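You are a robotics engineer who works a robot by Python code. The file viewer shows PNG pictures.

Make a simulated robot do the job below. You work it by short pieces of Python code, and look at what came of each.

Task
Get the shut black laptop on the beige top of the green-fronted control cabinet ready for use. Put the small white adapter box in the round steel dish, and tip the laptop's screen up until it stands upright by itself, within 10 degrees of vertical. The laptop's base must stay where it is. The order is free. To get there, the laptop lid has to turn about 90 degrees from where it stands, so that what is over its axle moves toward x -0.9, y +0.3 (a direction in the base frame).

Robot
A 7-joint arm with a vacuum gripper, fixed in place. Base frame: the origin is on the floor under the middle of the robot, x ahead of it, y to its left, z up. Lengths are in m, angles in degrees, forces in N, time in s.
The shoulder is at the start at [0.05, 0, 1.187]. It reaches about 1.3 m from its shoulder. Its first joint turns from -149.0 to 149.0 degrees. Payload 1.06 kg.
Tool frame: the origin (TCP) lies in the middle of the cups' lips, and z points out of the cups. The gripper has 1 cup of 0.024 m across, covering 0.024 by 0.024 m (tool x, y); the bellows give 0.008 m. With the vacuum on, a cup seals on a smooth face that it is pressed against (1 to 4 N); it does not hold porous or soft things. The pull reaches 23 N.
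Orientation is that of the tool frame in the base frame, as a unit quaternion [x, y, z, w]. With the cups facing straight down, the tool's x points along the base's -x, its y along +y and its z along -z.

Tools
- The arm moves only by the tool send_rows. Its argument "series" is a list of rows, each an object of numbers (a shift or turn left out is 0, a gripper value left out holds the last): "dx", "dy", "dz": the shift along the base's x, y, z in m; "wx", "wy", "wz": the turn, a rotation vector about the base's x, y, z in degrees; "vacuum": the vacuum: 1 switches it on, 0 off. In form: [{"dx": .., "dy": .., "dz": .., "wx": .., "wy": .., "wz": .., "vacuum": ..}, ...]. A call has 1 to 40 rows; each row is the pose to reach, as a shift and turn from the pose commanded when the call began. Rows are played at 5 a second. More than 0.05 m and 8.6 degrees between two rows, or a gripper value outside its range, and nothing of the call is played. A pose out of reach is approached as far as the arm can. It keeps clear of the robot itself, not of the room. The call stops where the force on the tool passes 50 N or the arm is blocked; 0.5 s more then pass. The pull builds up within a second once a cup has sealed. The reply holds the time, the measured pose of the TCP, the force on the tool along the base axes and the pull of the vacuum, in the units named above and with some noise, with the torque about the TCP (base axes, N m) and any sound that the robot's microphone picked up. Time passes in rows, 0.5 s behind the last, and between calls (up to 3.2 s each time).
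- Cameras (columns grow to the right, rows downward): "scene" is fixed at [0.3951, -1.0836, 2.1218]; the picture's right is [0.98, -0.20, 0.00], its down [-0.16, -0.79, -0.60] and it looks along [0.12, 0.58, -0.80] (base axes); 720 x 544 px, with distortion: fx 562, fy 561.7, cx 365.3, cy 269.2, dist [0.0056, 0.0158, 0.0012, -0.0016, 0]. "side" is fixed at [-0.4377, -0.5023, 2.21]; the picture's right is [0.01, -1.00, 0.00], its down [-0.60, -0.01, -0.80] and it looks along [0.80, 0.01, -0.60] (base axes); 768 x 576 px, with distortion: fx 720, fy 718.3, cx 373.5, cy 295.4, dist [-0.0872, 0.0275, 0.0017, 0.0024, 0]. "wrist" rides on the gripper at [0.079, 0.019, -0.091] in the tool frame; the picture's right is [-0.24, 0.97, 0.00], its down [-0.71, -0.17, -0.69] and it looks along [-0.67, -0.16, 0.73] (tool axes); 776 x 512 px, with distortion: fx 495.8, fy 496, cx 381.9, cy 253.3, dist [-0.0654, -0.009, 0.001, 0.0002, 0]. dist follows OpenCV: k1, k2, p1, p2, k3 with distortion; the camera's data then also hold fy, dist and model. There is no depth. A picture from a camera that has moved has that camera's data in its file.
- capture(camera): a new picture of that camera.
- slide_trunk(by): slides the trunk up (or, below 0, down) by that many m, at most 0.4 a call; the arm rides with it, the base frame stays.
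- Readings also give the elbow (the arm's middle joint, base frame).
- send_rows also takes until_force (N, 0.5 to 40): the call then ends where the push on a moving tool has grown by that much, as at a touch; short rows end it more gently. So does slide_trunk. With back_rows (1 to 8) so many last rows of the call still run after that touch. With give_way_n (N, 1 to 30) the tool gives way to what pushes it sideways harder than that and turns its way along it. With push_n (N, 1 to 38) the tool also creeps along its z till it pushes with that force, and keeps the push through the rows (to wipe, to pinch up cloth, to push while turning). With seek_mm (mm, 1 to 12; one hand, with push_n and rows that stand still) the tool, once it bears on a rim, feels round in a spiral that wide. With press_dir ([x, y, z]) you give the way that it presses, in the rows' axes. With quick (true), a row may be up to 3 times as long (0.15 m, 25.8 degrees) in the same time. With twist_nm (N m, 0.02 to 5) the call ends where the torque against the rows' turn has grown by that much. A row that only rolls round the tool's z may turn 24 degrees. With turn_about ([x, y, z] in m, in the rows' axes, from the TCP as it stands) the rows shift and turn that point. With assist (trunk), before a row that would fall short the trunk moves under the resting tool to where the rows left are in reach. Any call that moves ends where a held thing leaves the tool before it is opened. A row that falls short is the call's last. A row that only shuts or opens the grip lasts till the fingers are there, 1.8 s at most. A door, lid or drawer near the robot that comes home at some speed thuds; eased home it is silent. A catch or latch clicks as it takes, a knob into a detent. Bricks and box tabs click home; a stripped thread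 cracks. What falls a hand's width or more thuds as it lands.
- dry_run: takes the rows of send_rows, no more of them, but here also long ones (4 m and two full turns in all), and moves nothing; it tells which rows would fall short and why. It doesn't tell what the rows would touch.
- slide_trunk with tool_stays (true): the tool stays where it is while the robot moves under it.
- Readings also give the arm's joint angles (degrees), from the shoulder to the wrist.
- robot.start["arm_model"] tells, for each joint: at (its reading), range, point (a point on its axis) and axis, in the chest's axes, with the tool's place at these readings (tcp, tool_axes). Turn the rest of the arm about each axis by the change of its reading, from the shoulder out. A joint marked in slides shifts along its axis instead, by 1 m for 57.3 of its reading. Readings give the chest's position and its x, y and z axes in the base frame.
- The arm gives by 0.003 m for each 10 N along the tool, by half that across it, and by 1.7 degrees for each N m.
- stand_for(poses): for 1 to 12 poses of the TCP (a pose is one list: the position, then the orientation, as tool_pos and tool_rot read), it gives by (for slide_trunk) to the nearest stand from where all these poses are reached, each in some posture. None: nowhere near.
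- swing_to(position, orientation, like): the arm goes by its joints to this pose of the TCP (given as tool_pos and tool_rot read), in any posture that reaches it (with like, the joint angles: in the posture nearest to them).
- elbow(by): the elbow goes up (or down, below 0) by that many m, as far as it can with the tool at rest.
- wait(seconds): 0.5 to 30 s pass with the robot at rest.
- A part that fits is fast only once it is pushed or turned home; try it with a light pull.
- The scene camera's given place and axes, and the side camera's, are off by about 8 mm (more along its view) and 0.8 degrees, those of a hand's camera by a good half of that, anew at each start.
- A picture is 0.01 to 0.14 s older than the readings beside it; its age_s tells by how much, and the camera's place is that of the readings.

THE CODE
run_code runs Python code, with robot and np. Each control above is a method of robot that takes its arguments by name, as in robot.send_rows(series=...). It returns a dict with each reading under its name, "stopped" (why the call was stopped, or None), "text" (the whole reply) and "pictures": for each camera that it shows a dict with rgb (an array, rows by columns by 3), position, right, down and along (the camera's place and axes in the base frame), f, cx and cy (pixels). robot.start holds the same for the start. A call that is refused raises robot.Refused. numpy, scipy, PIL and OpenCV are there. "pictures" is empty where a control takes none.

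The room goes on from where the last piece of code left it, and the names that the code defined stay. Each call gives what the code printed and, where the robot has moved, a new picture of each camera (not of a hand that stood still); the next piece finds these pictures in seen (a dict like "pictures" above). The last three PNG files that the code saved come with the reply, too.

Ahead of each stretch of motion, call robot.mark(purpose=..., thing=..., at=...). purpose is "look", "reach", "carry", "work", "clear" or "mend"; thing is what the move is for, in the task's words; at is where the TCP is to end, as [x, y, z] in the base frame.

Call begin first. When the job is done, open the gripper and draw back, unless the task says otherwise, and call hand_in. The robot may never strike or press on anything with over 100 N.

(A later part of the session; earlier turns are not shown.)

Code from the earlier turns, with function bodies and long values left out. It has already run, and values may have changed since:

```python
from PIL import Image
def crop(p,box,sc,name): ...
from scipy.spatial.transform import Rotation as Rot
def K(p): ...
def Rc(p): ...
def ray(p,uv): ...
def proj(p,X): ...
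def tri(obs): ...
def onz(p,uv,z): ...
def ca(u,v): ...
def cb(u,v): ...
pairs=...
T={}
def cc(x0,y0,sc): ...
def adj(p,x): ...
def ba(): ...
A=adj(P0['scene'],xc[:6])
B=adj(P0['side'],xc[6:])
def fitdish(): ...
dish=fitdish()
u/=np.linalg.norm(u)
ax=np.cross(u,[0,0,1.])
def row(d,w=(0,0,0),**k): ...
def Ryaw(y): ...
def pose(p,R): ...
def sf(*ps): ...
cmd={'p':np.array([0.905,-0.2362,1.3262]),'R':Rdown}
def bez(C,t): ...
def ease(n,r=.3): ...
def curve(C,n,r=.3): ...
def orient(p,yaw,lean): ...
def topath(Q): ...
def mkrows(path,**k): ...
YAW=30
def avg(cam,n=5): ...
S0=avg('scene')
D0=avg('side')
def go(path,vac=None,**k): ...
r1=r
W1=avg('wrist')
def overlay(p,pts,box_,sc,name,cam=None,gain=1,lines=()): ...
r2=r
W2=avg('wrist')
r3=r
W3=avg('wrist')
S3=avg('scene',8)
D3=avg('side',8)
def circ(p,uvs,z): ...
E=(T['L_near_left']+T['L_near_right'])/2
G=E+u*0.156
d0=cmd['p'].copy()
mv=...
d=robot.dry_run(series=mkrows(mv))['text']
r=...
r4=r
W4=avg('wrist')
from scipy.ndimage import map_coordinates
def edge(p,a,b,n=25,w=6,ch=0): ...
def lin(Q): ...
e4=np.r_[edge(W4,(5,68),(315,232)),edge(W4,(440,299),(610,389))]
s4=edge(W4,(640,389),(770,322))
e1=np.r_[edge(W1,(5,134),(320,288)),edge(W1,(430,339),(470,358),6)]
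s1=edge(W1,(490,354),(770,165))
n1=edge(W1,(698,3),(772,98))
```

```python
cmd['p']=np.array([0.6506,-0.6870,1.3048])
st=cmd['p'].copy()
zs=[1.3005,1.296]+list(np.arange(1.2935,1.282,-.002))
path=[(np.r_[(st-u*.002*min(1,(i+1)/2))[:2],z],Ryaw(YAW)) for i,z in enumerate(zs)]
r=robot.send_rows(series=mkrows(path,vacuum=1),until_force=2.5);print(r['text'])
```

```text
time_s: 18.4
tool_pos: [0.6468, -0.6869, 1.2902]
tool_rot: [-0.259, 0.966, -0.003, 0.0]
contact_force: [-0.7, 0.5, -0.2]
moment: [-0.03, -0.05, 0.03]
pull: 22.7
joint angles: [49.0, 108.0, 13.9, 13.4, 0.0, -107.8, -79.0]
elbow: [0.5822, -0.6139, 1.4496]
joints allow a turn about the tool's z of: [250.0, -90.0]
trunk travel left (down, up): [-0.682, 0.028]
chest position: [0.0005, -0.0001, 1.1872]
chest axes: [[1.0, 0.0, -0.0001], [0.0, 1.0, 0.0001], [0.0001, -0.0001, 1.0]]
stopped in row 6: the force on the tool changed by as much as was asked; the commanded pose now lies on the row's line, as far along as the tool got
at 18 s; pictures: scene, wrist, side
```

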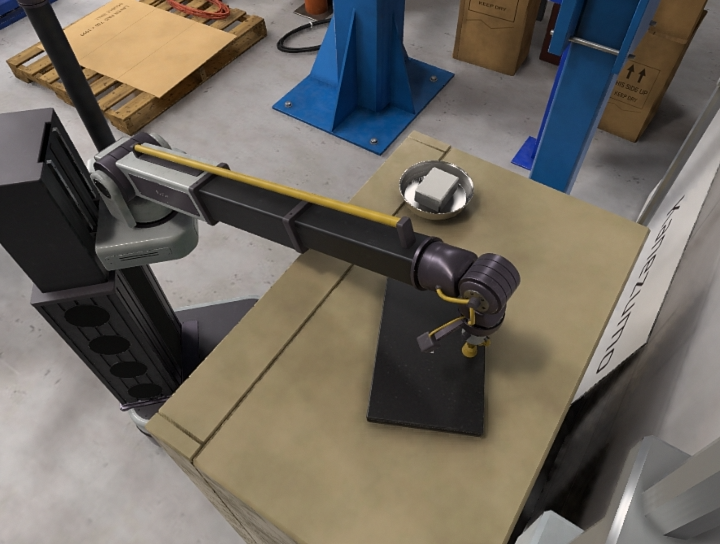

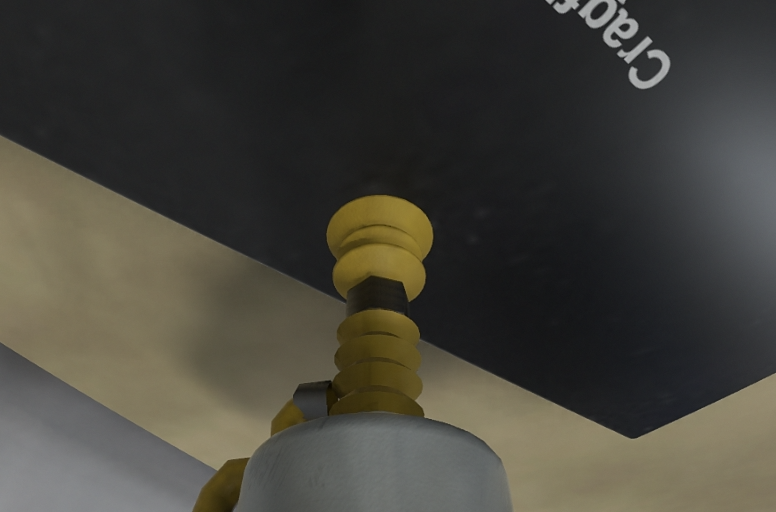

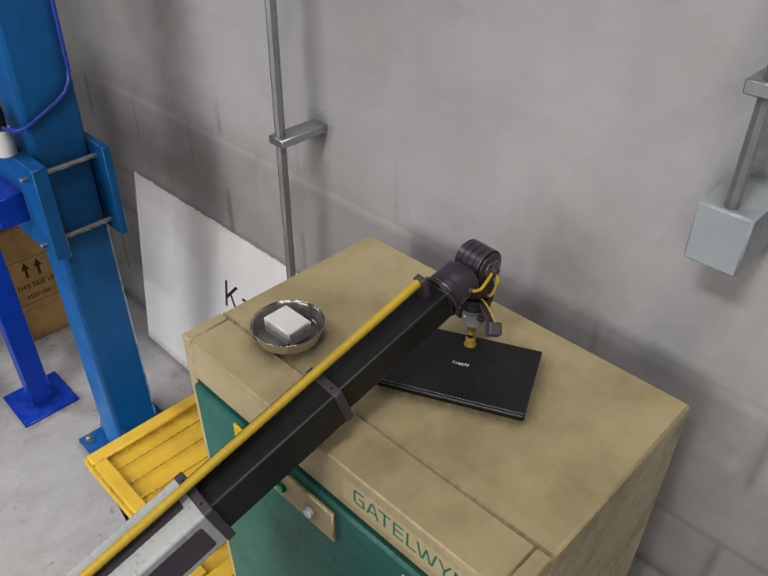

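```python
r5=r;W5=avg('wrist');S5=avg('scene');D5=avg('side')
e5=np.r_[edge(W5,(5,137),(325,292)),edge(W5,(440,349),(620,432))]
c,v=lin(np.array([onz(W5,q,1.290) for q in e5]));print((c-E)@u,np.degrees(np.arctan2(v[1],v[0]))%90-90, W5['position']-Rot.from_quat(r5['tool_rot']).apply([.078,.019,-.0905]))
az=np.radians(-20.25);u=np.array([np.cos(az),np.sin(az),0]);ax=np.cross(u,[0,0,1.])
G0=np.array([0.6474,-0.6867,1.2902]);cmd['p']=G0.copy();cmd['R']=Ryaw(YAW)
H=E+u*0.002;H[2]=1.2845
print('radius',(G0-H)@u)
def arcpath(a0,a1,n,H0,H1=None,rr=.35):
    H1=H0 if H1 is None else H1;out=[]
    for i,f in enumerate(ease(n,rr)):
        a=a0+(a1-a0)*f;h=H0+(H1-H0)*min(1,(i+1)/3);R=Rot.from_rotvec(ax*np.radians(a));out.append((h+R.apply(G0-h),R*Ryaw(YAW)))
    return out
def report(r,a):
    R=Rot.from_rotvec(ax*np.radians(a));rad=R.apply(u);nrm=R.apply([0,0,1.]);F=np.array(r['contact_force']);M=np.array(r['moment']);d=np.array(r['tool_pos'])-cmd['p']
    print('F rad,nrm,ax',F@rad,F@nrm,F@ax,'M',M@rad,M@nrm,M@ax,'dev mm',1e3*d@rad,1e3*d@nrm,1e3*d@ax)
    print('tool turn',(Rot.from_quat(r['tool_rot'])*Rot.from_quat(r5['tool_rot']).inv()).as_rotvec(degrees=True)@np.array([ax,u,[0,0,1]]).T)
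d=robot.dry_run(series=mkrows(arcpath(0,95,30,H)))['text'];print(d)
if d.startswith('every'):
    robot.mark(purpose='work',thing='laptop lid',at=[float(v) for v in arcpath(0,90,3,H)[-1][0]])
    r=go(arcpath(0,32,12,H),vac=1);report(r,32)
```

```text
0.17993630362067609 -20.566883131540322 [ 0.6468 -0.6868  1.2897]
radius 0.15312253288995656
every row is in reach
time_s: 21.0
tool_pos: [0.6223, -0.677, 1.3703]
tool_rot: [-0.25, 0.928, -0.159, 0.227]
contact_force: [-2.1, 1.0, -8.3]
moment: [-0.08, -0.11, 0.0]
pull: 23.1
joint angles: [53.4, 113.5, 11.4, 11.0, 17.2, -85.9, -80.6]
elbow: [0.4694, -0.5687, 1.4941]
joints allow a turn about the tool's z of: [250.0, -90.0]
trunk travel left (down, up): [-0.682, 0.028]
chest position: [0.0004, -0.0003, 1.1872]
chest axes: [[1.0, 0.0003, 0.0], [-0.0003, 1.0, 0.0003], [0.0, -0.0003, 1.0]]
F rad,nrm,ax -6.36267969458242 -5.811337210745048 -0.21134551605974894 M -0.03136287985755971 0.019597702410603438 0.1308904115176727 dev mm -0.6177170065118024 0.17792154432853116 -0.41291782580297104
tool turn [31.9727  0.4133  0.2123]
at 21 s; pictures: scene, wrist, side
```

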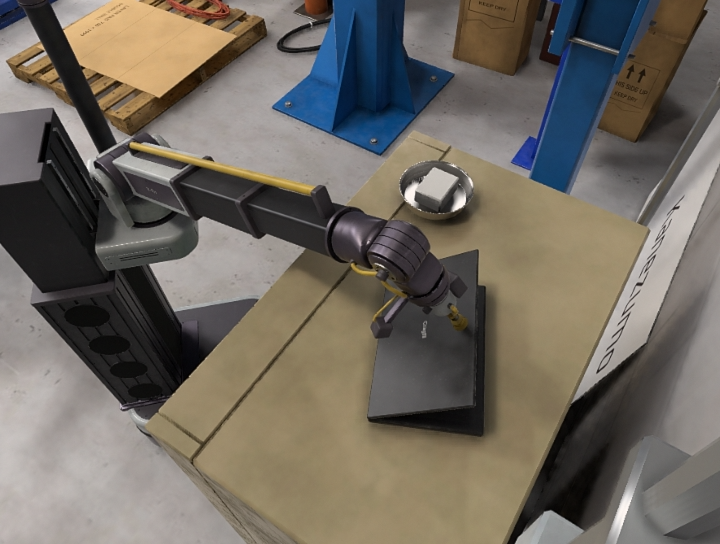

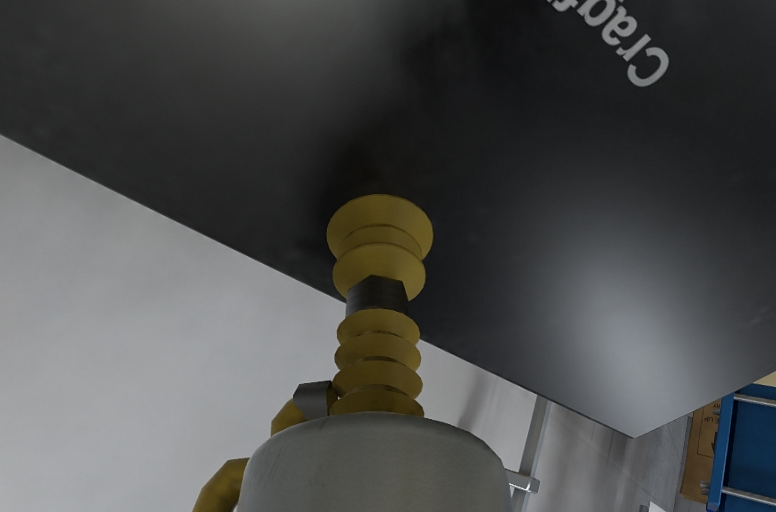

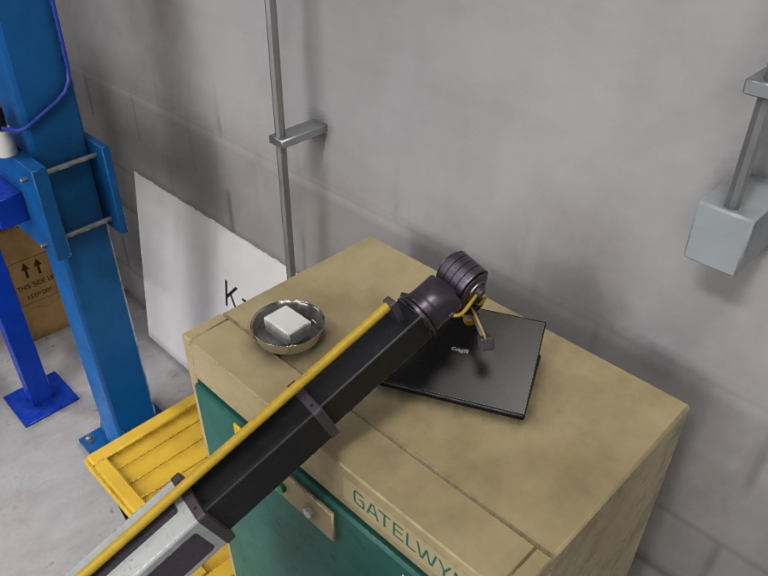

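```python
r6=r;W6=avg('wrist');S6=avg('scene',8);D6=avg('side',8)
def two(ps,box_,sc,name,gain=2):
    ims=[]
    for p in ps:
        rgb=np.clip((p['f32']/255)**(1/gain)*255,0,255).astype(np.uint8)
        ims.append(np.array(Image.fromarray(rgb).crop(box_).resize(((box_[2]-box_[0])*sc,(box_[3]-box_[1])*sc),Image.BICUBIC)))
    Image.fromarray(np.vstack(ims)).save(name)
two([S5,S6],(355,390,495,445),10,'a.png');two([D5,D6],(480,385,550,425),16,'b.png')
def cmpedge(p,q,a,b,w=3):
    e0=edge(p,a,b,w=w);e1=edge(q,a,b,w=w);return (e1-e0).mean(0)
def basecheck(S,D):
    print('scene base right side (rear part)',cmpedge(S5,S,(372,422),(405,426)))
    print('scene base right side (front part)',cmpedge(S5,S,(445,431.5),(478,435.5)))
    print('scene base front',cmpedge(S5,S,(484,385),(483,428)))
    print('side base rear R',cmpedge(D5,D,(470,408),(518,419.5)))
    print('side base rear L',cmpedge(D5,D,(395,390),(440,401)))
basecheck(S6,D6)
print('start vs 5');basecheck(S0,D0)
e6=np.r_[edge(W6,(5,137),(325,292)),edge(W6,(440,349),(620,432))]
print((e6-e5)[::6])
```

```text
scene base right side (rear part) [ 0.002  -0.0162]
scene base right side (front part) [ 0.0416 -0.3432]
scene base front [0.1421 0.0033]
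side base rear R [ 0.1771 -0.7391]
side base rear L [ 0.1193 -0.4882]
start vs 5
scene base right side (rear part) [ 0.0004 -0.0032]
scene base right side (front part) [ 0.0008 -0.0067]
scene base front [0.1128 0.0026]
side base rear R [-0.0017  0.0071]
side base rear L [-0.0016  0.0067]
[[ 0.1914 -0.3953]
 [ 0.1799 -0.3714]
 [ 0.1633 -0.3371]
 [ 0.0327 -0.0676]
 [-0.0724  0.1494]
 [ 0.0914 -0.1983]
 [ 0.1107 -0.24  ]
 [ 0.1731 -0.3753]
 [ 0.8722 -1.8914]]
at 21 s; pictures: a.png, b.png
```

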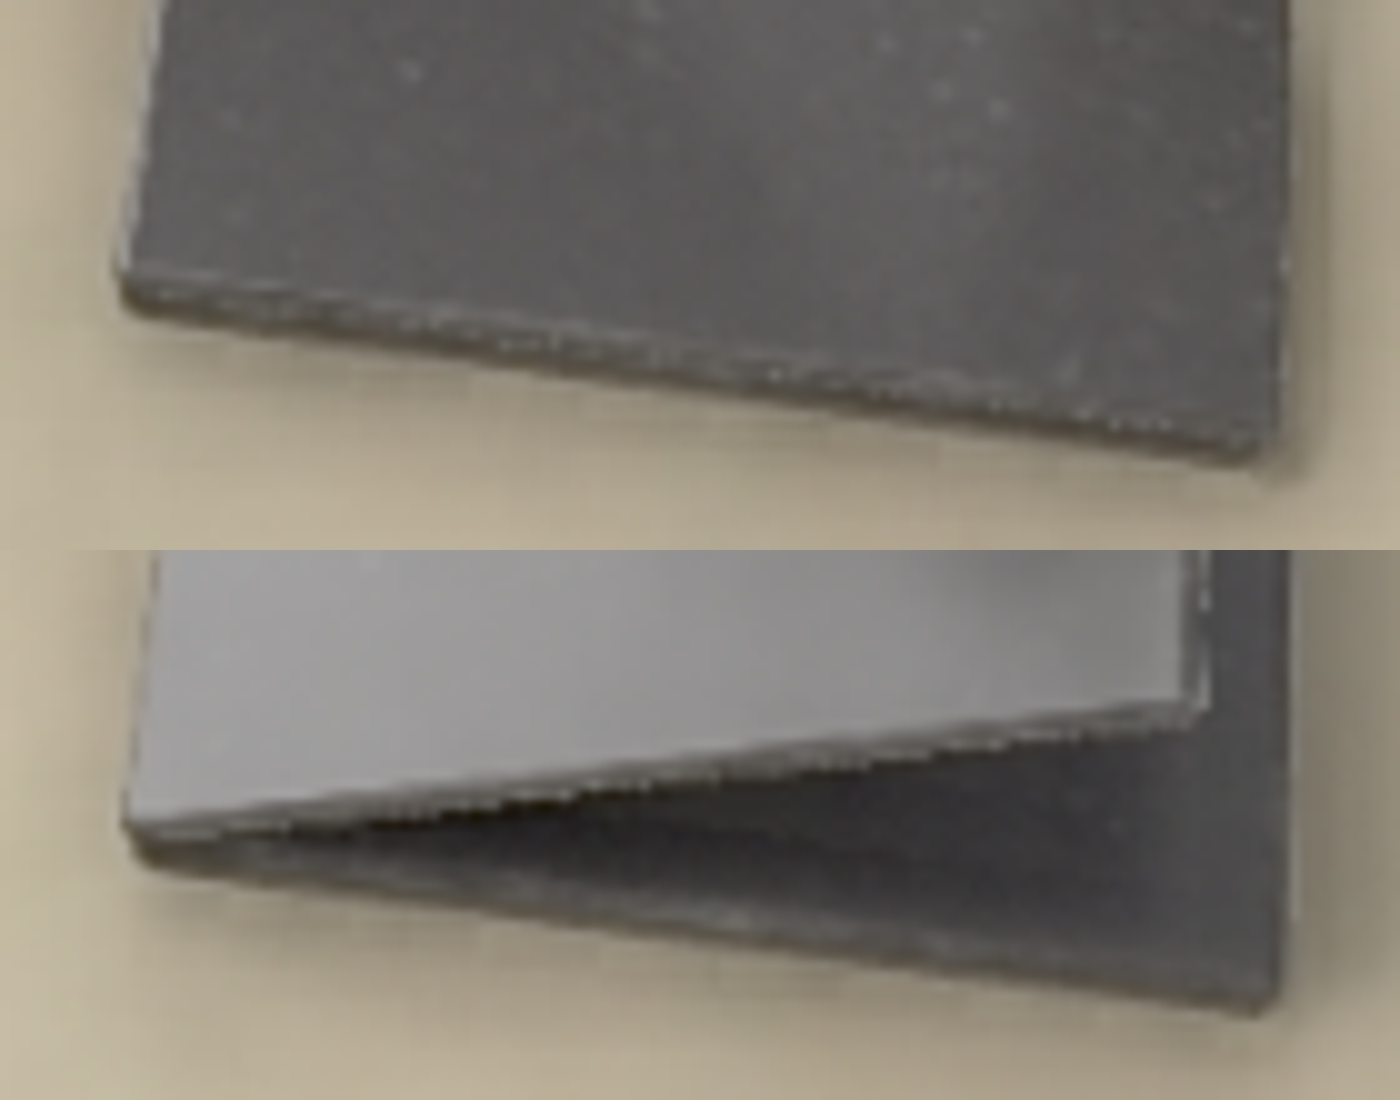

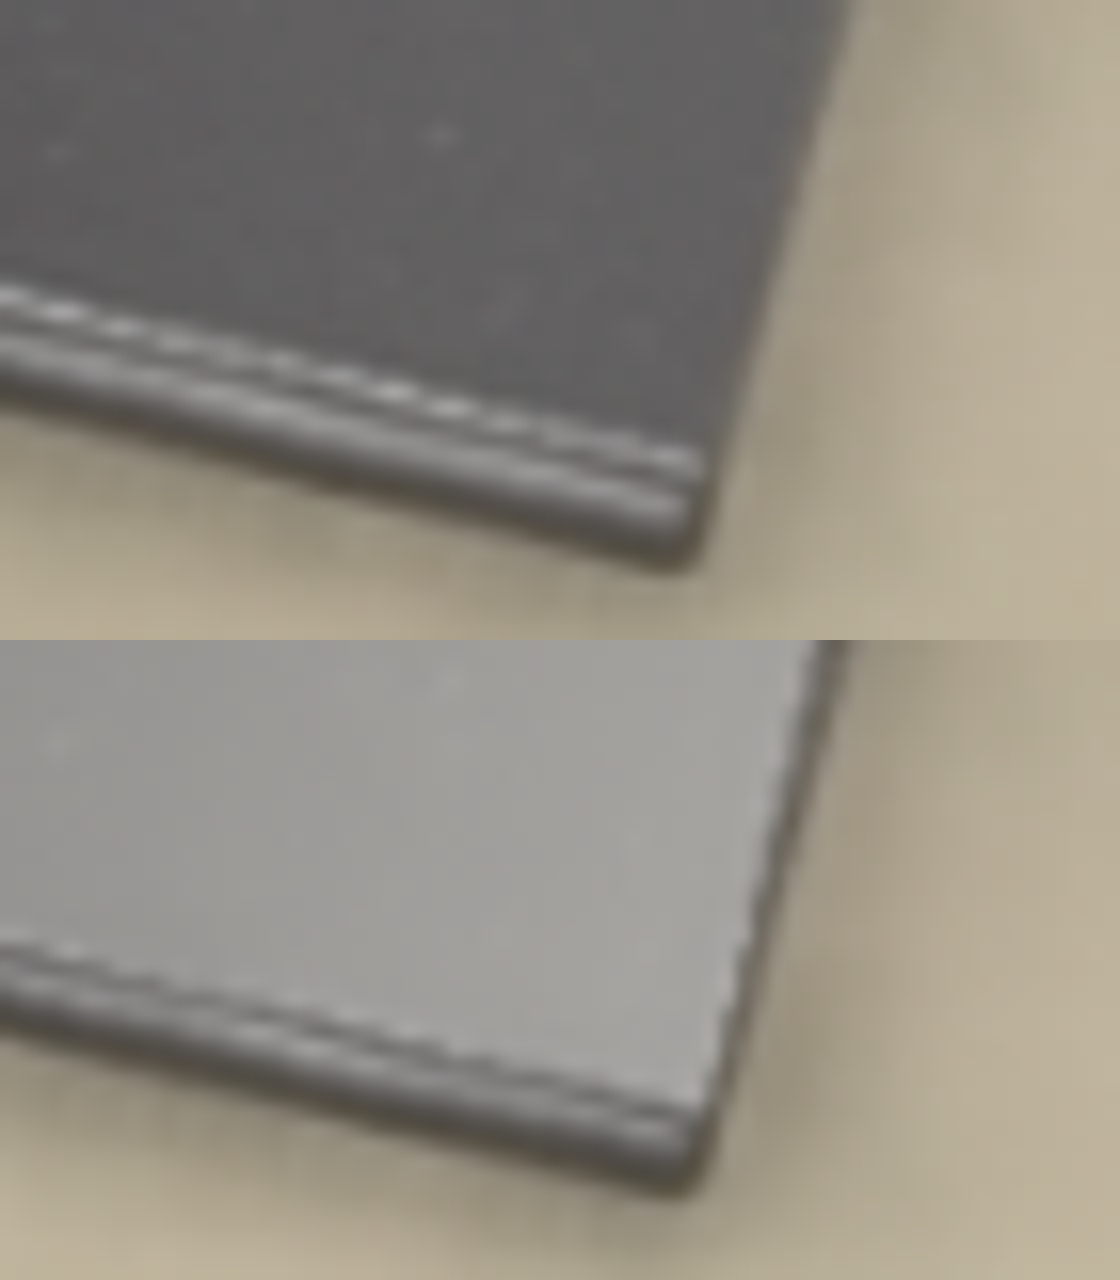

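```python
def lidpts(a,h,sh=np.zeros(3)):
    R=Rot.from_rotvec(ax*np.radians(a));return [h+sh+R.apply(T[k]-h) for k in ('L_near_left','L_far_left','L_far_right','L_near_right')]
L=lidpts(32,H)
overlay(S6,L+[r6['tool_pos']],(355,240,500,445),6,'a.png',A,gain=1.5)
overlay(D6,L+[r6['tool_pos']],(370,295,560,430),7,'b.png',B,gain=1.5)
def prof(p,cam,base,dirv,offs,along,ts):
    return np.array([map_coordinates(p['f32'][...,2],proj(cam,[base+dirv*o+along*t for t in ts])[:,::-1].T,order=3).mean() for o in offs]),np.array([map_coordinates(p['f32'][...,0],proj(cam,[base+dirv*o+along*t for t in ts])[:,::-1].T,order=3).mean() for o in offs])
axl=T['L_near_right']-T['L_near_left'];axl/=np.linalg.norm(axl)
offs=np.arange(-.024,.0081,.001)
print('side rear, along z (B,R)')
print(np.c_[offs*1e3,np.array(prof(D5,B,E,np.array([0,0,1.]),offs,axl,np.linspace(.03,.13,200))).T,np.array(prof(D6,B,E,np.array([0,0,1.]),offs,axl,np.linspace(.03,.13,200))).T].round(0))
offs=np.arange(-.008,.0081,.001)
print('scene rear, along u')
print(np.c_[offs*1e3,np.array(prof(S5,A,E,u,offs,axl,np.linspace(.05,.13,200))).T,np.array(prof(S6,A,E,u,offs,axl,np.linspace(.05,.13,200))).T].round(0))
```

```text
side rear, along z (B,R)
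[[-24.  61.  90.  64.  95.]
 [-23.  61.  89.  63.  93.]
 [-22.  61.  88.  62.  91.]
 [-21.  61.  85.  61.  89.]
 [-20.  58.  80.  61.  87.]
 [-19.  51.  71.  60.  85.]
 [-18.  40.  57.  57.  79.]
 [-17.  29.  43.  50.  69.]
 [-16.  22.  33.  39.  55.]
 [-15.  19.  27.  28.  42.]
 [-14.  19.  26.  21.  32.]
 [-13.  22.  27.  18.  26.]
 [-12.  28.  32.  19.  25.]
 [-11.  37.  40.  22.  27.]
 [-10.  50.  53.  28.  32.]
 [ -9.  65.  67.  37.  41.]
 [ -8.  78.  80.  50.  53.]
 [ -7.  82.  84.  64.  67.]
 [ -6.  74.  77.  73.  76.]
 [ -5.  58.  61.  73.  75.]
 [ -4.  46.  49.  64.  67.]
 [ -3.  46.  49.  56.  59.]
 [ -2.  58.  61.  58.  61.]
 [ -1.  72.  75.  69.  72.]
 [  0.  76.  79.  83.  86.]
 [  1.  67.  69.  91.  95.]
 [  2.  52.  54.  93.  96.]
 [  3.  39.  41.  91.  95.]
 [  4.  34.  35.  89.  93.]
 [  5.  33.  34.  89.  93.]
 [  6.  34.  35.  89.  93.]
 [  7.  34.  36.  89.  94.]
 [  8.  35.  36.  89.  94.]]
scene rear, along u
[[ -8.  76. 115.  87. 129.]
 [ -7.  75. 113.  86. 126.]
 [ -6.  74. 111.  84. 124.]
 [ -5.  73. 110.  83. 122.]
 [ -4.  74. 109.  82. 120.]
 [ -3.  76. 108.  83. 119.]
 [ -2.  77. 105.  85. 119.]
 [ -1.  77.  99.  83. 111.]
 [  0.  74.  88.  77.  98.]
 [  1.  60.  68.  82.  96.]
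 [  2.  39.  44.  96. 103.]
 [  3.  30.  32. 102. 106.]
 [  4.  31.  33. 102. 104.]
 [  5.  32.  34. 102. 104.]
 [  6.  32.  34. 102. 104.]
 [  7.  32.  34. 102. 103.]
 [  8.  32.  34. 101. 103.]]
at 21 s; pictures: a.png, b.png
```

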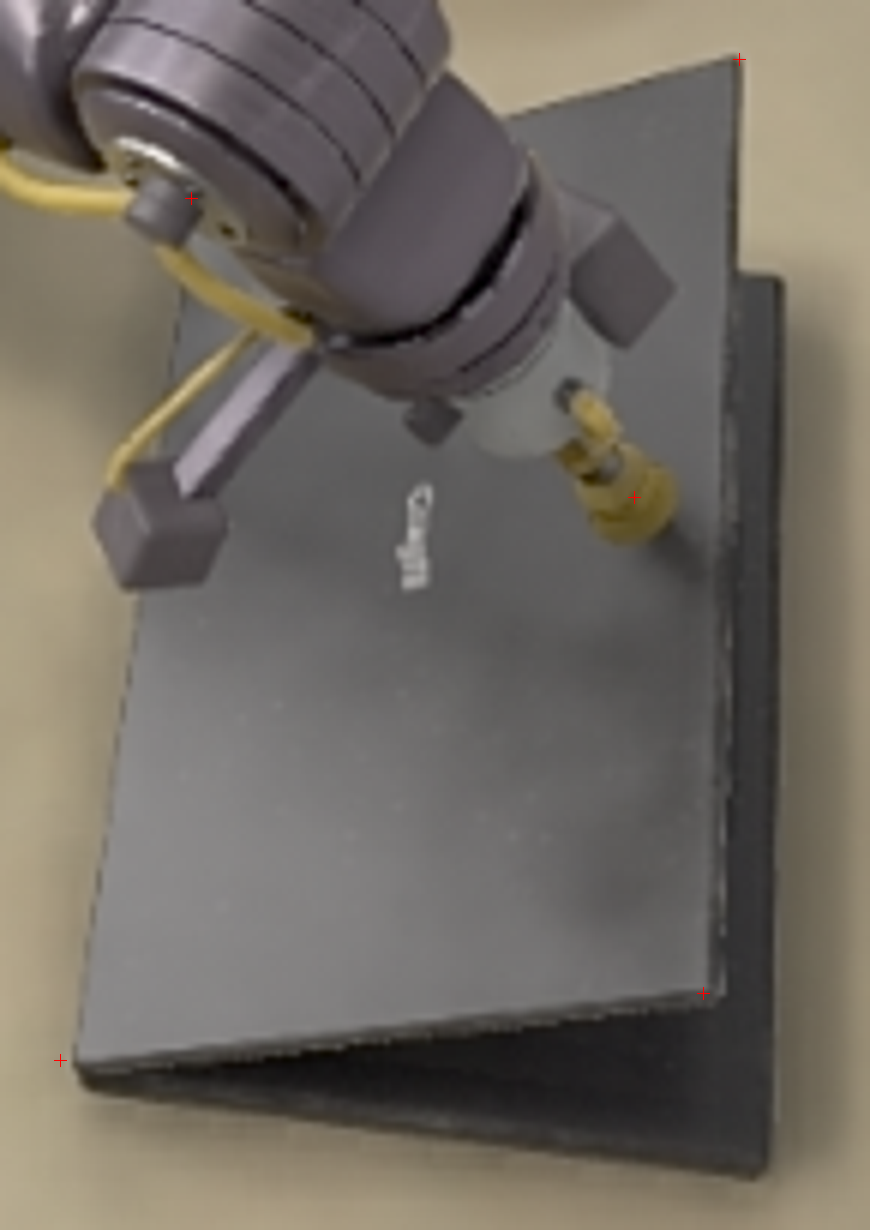

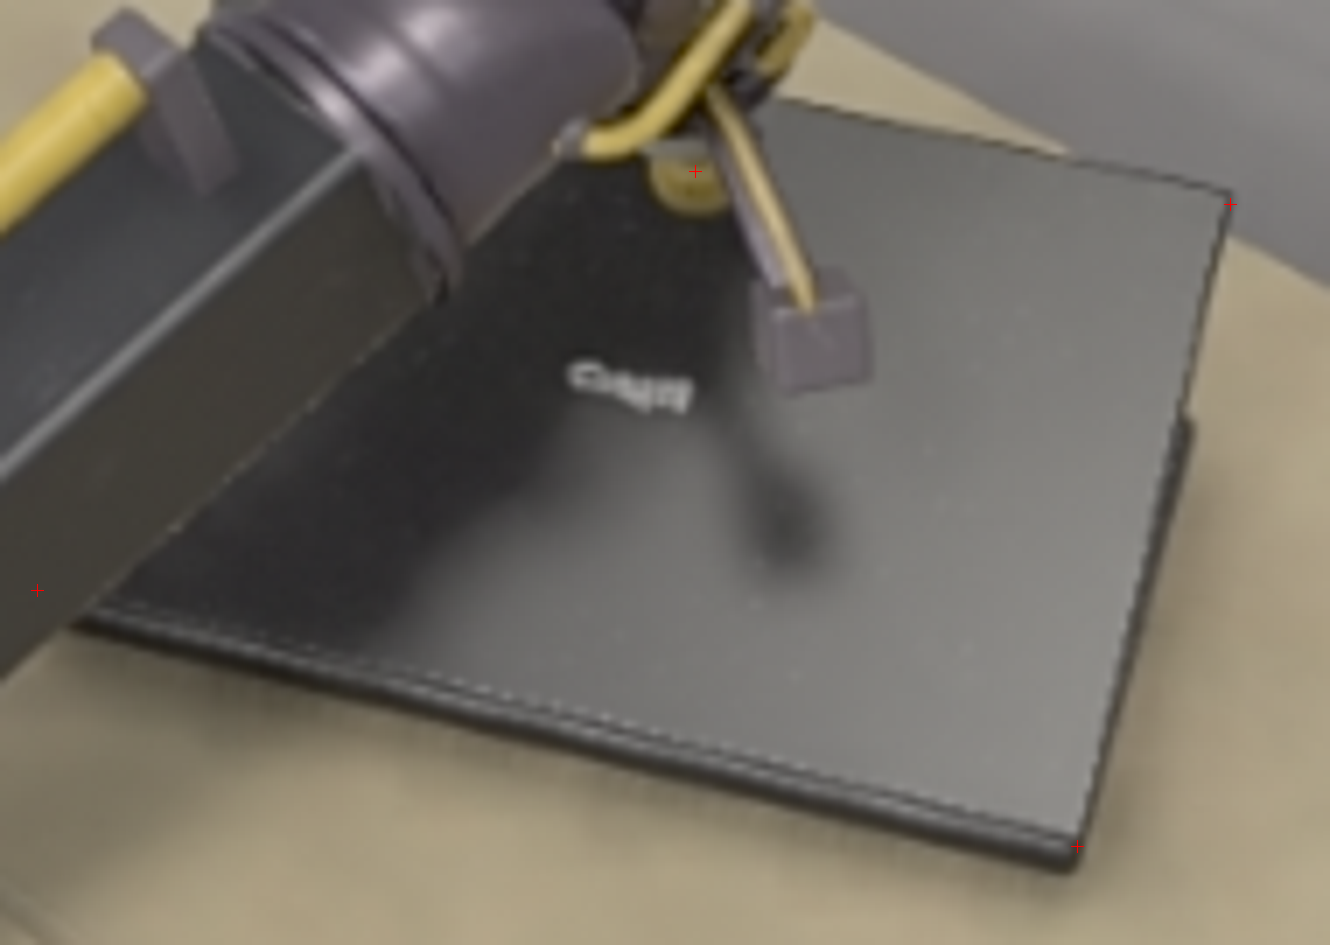

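```python
def cen(p,c,wx,wy):
    x0,y0=int(c[0]-wx),int(c[1]-wy);im=(p['f32'][y0:y0+2*wy+1,x0:x0+2*wx+1].mean(2)/255)**2.2
    yy,xx=np.mgrid[:im.shape[0],:im.shape[1]];m=np.ones(im.shape,bool);m[2:-2,2:-2]=False
    Am=np.c_[np.ones(m.sum()),xx[m],yy[m]];co=np.linalg.lstsq(Am,im[m],rcond=None)[0];w=im-(co[0]+co[1]*xx+co[2]*yy);w=np.maximum(w-.12*w.max(),0)
    return np.array([x0+(w*xx).sum()/w.sum(),y0+(w*yy).sum()/w.sum()])
loc=lambda X:np.array([(X-E)@u,(X-E)@ax,X[2]-E[2]])*1e3
l0=tri([(A,cen(S3,(431,345),7,13)),(B,cen(D3,(461,364),13,7))]);print(loc(l0[0]),l0[1])
l6=tri([(A,cen(S6,(424,329),7,13)),(B,cen(D6,(460,350),13,7))]);print(loc(l6[0]),l6[1])
R=Rot.from_rotvec(ax*np.radians(32));print('pred',loc(H+R.apply(l0[0]-H)))
print('tcp5',loc(np.array(r5['tool_pos'])),'tcp6',loc(np.array(r6['tool_pos'])),'cmd',loc(cmd['p']),'G0',loc(G0))
# lid relative to the tool in the wrist picture
print(cen(W5,(648,68),26,26),cen(W6,(646,65),26,26))
two([W5,W6],(520,0,776,110),5,'a.png',1.3);two([W5,W6],(560,370,776,460),6,'b.png',1.3)
two([W5,W6],(300,180,460,300),5,'c.png',1.3)
```

```text
[89.795   1.9881  0.6224] [0.0004901489844214629, 0.0004901489844215108]
[74.1732  1.8069 47.4342] [0.0003441212505317884, 0.0003441212505318774]
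pred [73.4234  1.9881 46.2775]
tcp5 [154.6288   0.9958   0.6027] tcp6 [128.2166   0.1876  80.7027] cmd [128.8347   0.6005  80.8792] G0 [155.1225   0.6005   0.6027]
[647.0706  66.2484] [646.1095  62.5195]
at 21 s; pictures: a.png, b.png, c.png
```

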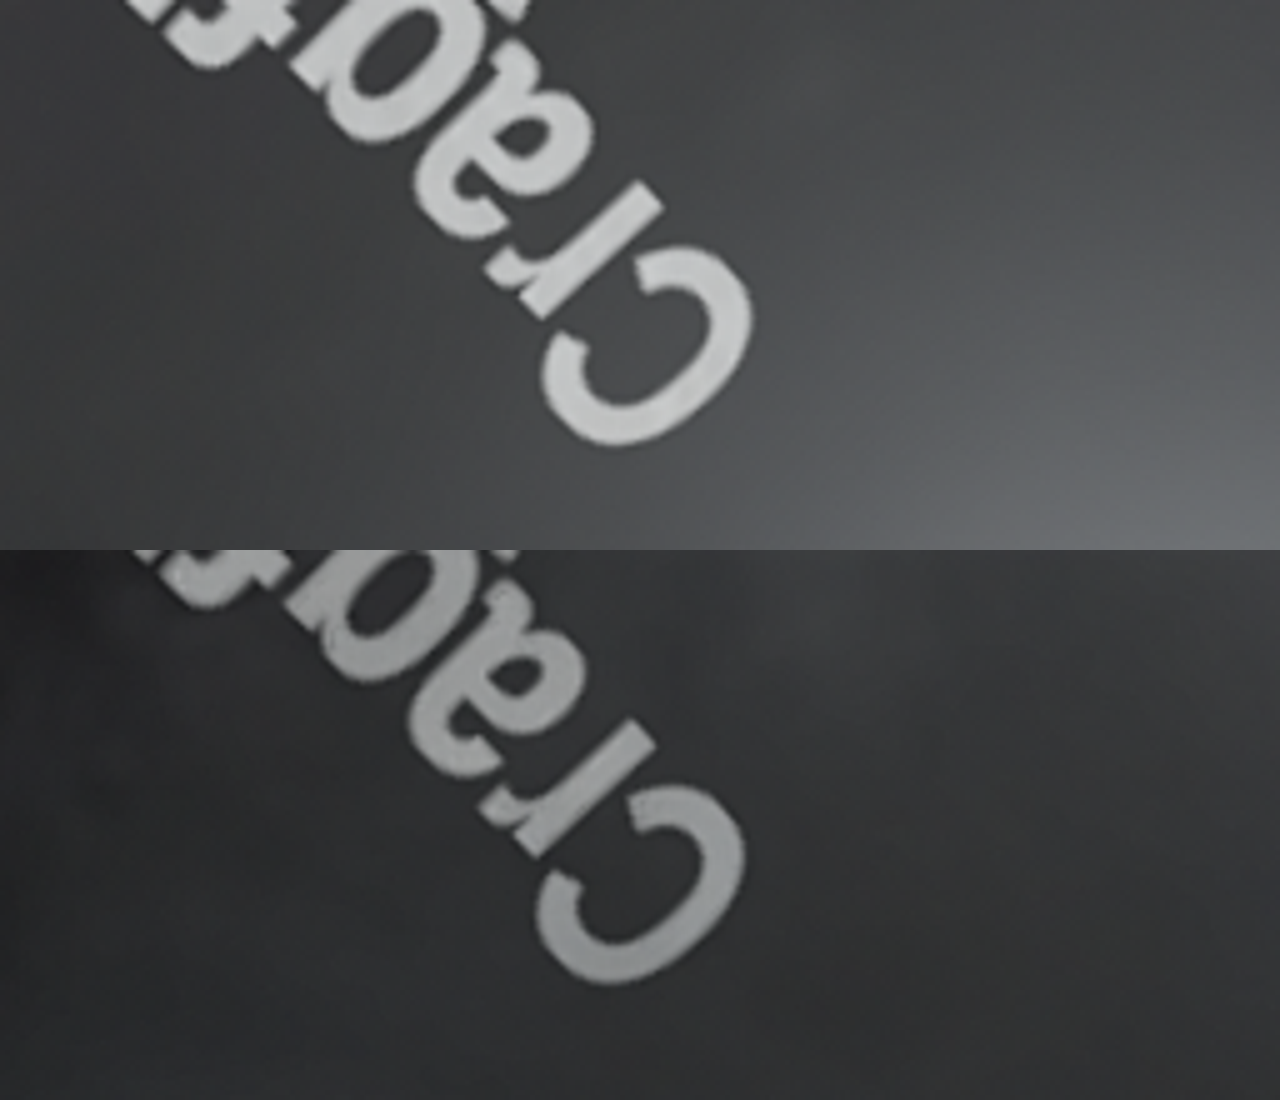

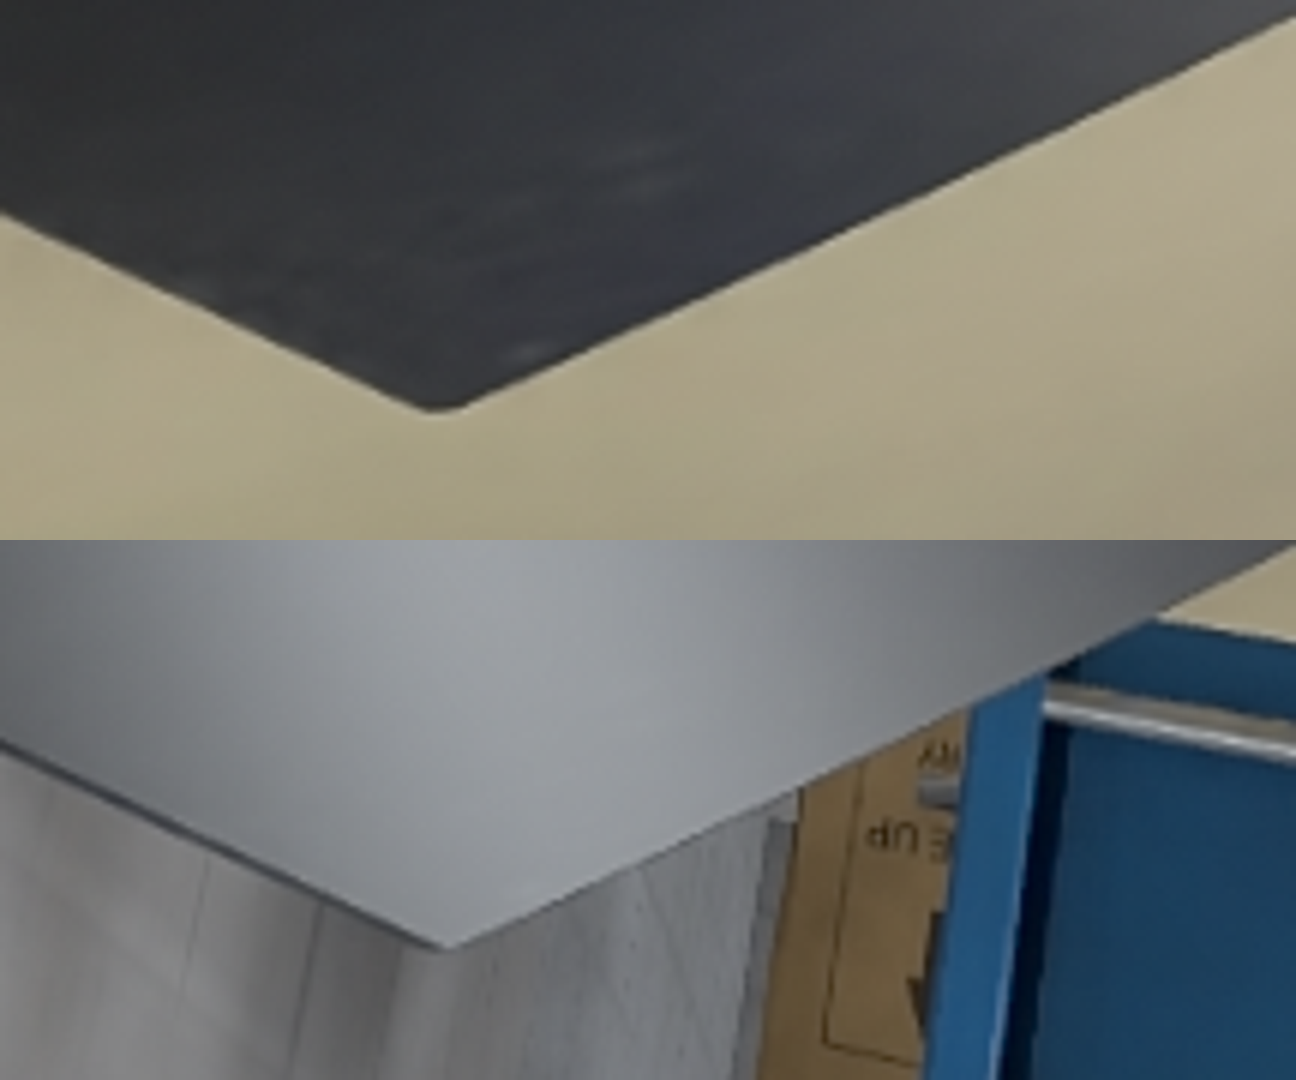

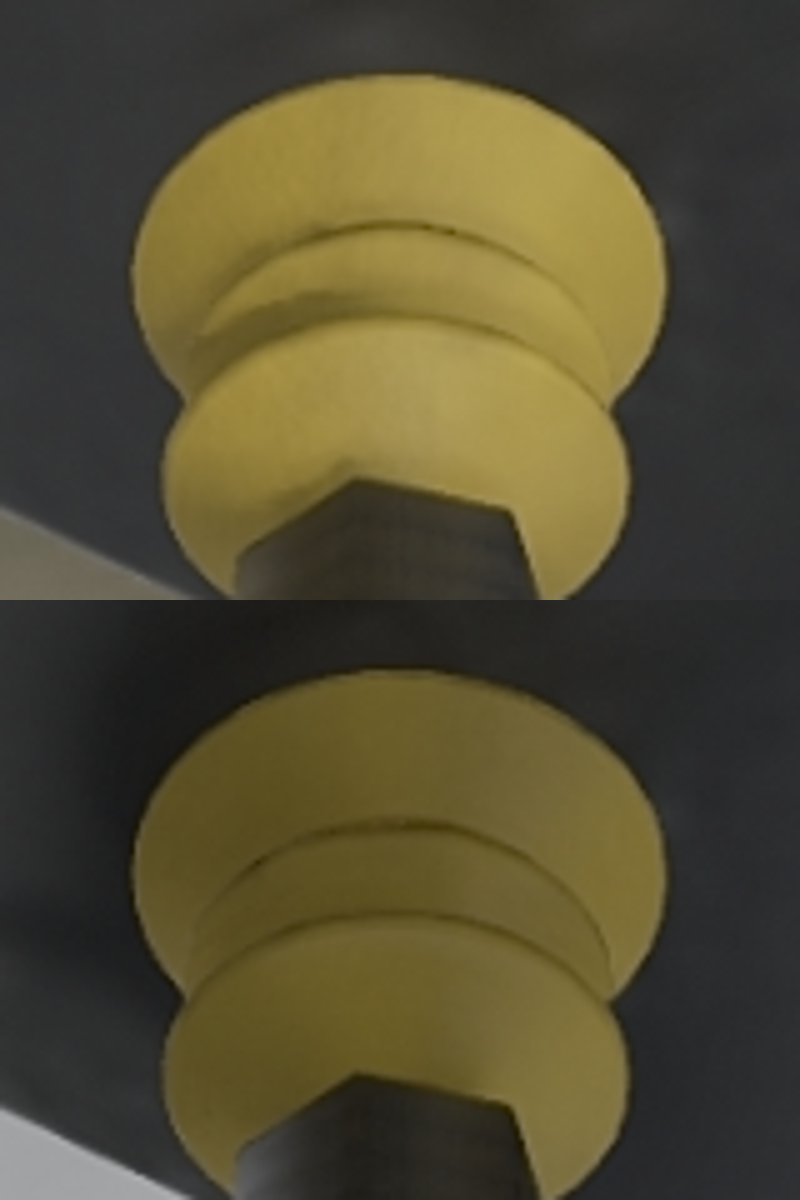

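```python
def arc2(a0,a1,n,o0,o1):
    P=arcpath(a0,a1,n,H);return [(p+o0+(o1-o0)*min(1,(i+1)/3),R) for i,(p,R) in enumerate(P)]
o1=-u*.0006+np.array([0,0,-.0017])
r=go(arc2(32,64,11,np.zeros(3),o1),vac=1);report(r,64)
r7=r;W7=avg('wrist');S7=avg('scene',8);D7=avg('side',8);basecheck(S7,D7)
```

```text
time_s: 23.6
tool_pos: [0.5631, -0.6545, 1.4225]
tool_rot: [-0.22, 0.817, -0.308, 0.434]
contact_force: [2.4, -2.9, -4.5]
moment: [0.03, -0.15, 0.04]
pull: 22.4
joint angles: [59.6, 115.0, 8.2, 7.8, 39.8, -63.3, -90.3]
elbow: [0.3551, -0.5163, 1.4656]
joints allow a turn about the tool's z of: [260.0, -80.0]
trunk travel left (down, up): [-0.682, 0.028]
chest position: [0.0008, -0.0013, 1.1884]
chest axes: [[1.0, 0.0, -0.0004], [0.0, 1.0, 0.0007], [0.0004, -0.0007, 1.0]]
F rad,nrm,ax -2.6175003593605215 -4.8986031050398005 1.8900739371892208 M 0.07104920189219234 -0.05442557027251054 0.13034518867604783 dev mm 0.2703176648164141 -1.5222177943803747 -1.0320931050713373
tool turn [64.1394  0.134   0.2681]
scene base right side (rear part) [ 0.0003 -0.0023]
scene base right side (front part) [ 0.0385 -0.3179]
scene base front [0.3745 0.0087]
side base rear R [ 0.1789 -0.7467]
side base rear L [-0.0349  0.1427]
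at 24 s; pictures: scene, wrist, side
```

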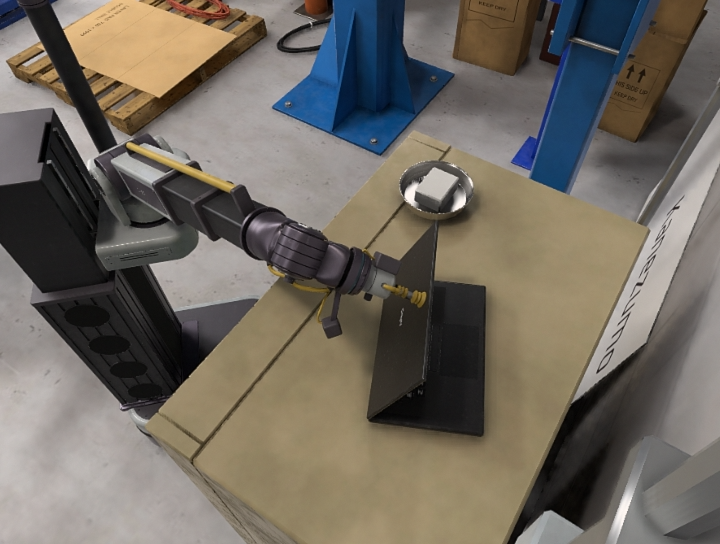

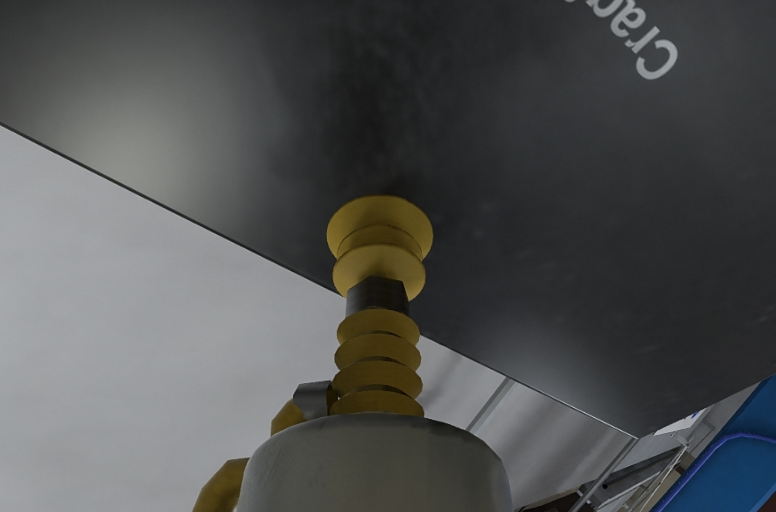

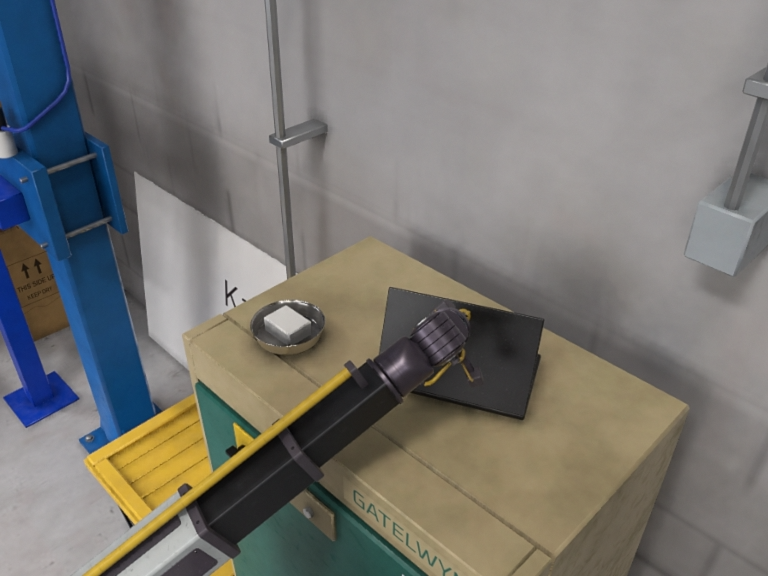

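```python
def lidframe(q): return loc(onz(W5,q,1.290))
e7=np.r_[edge(W7,(5,126),(325,285)),edge(W7,(440,344),(620,430))]
for nm,e in (('5',e5),('6',e6),('7',e7)):
    Q=np.array([lidframe(q) for q in e]);c,v=lin(Q);print(nm,np.polyfit(Q[:,1],Q[:,0],1))
print(lidframe(cen(W5,(648,68),26,26)),lidframe(cen(W6,(646.5,66),26,26)),lidframe(cen(W7,(656,58),26,26)))
two([S5,S6,S7],(355,395,495,445),9,'a.png');two([D5,D6,D7],(400,380,550,425),9,'b.png')
L=lidpts(64,H)
overlay(S7,L+[r7['tool_pos']],(300,210,500,445),5,'c.png',A,gain=1.5)
print(proj(B,L))
for a in (64,80,90,92):
    R=Rot.from_rotvec(ax*np.radians(a));p=H+R.apply(G0-H);Rt=R*Ryaw(YAW)
    print(a,'cam',p+Rt.apply([.079,.019,-.091]),'wrist',p+Rt.apply([0,0,-.193]))
```

```text
5 [ -0.0055 179.7378]
6 [ -0.0039 179.6214]
7 [ -0.0091 177.6889]
[ 89.4743 -13.3136   0.4027] [ 89.192  -12.6072   0.4027] [ 87.2386 -13.065    0.4027]
[[374.7573 380.1463]
 [389.3662 286.8992]
 [543.1836 320.1633]
 [523.0169 417.1485]]
64 cam [ 0.4416 -0.6626  1.406 ] wrist [ 0.3992 -0.5951  1.5092]
80 cam [ 0.4119 -0.6516  1.388 ] wrist [ 0.3451 -0.5752  1.4698]
90 cam [ 0.3962 -0.6458  1.3725] wrist [ 0.3173 -0.5649  1.4376]
92 cam [ 0.3934 -0.6448  1.3691] wrist [ 0.3124 -0.5631  1.4306]
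at 24 s; pictures: a.png, b.png, c.png
```

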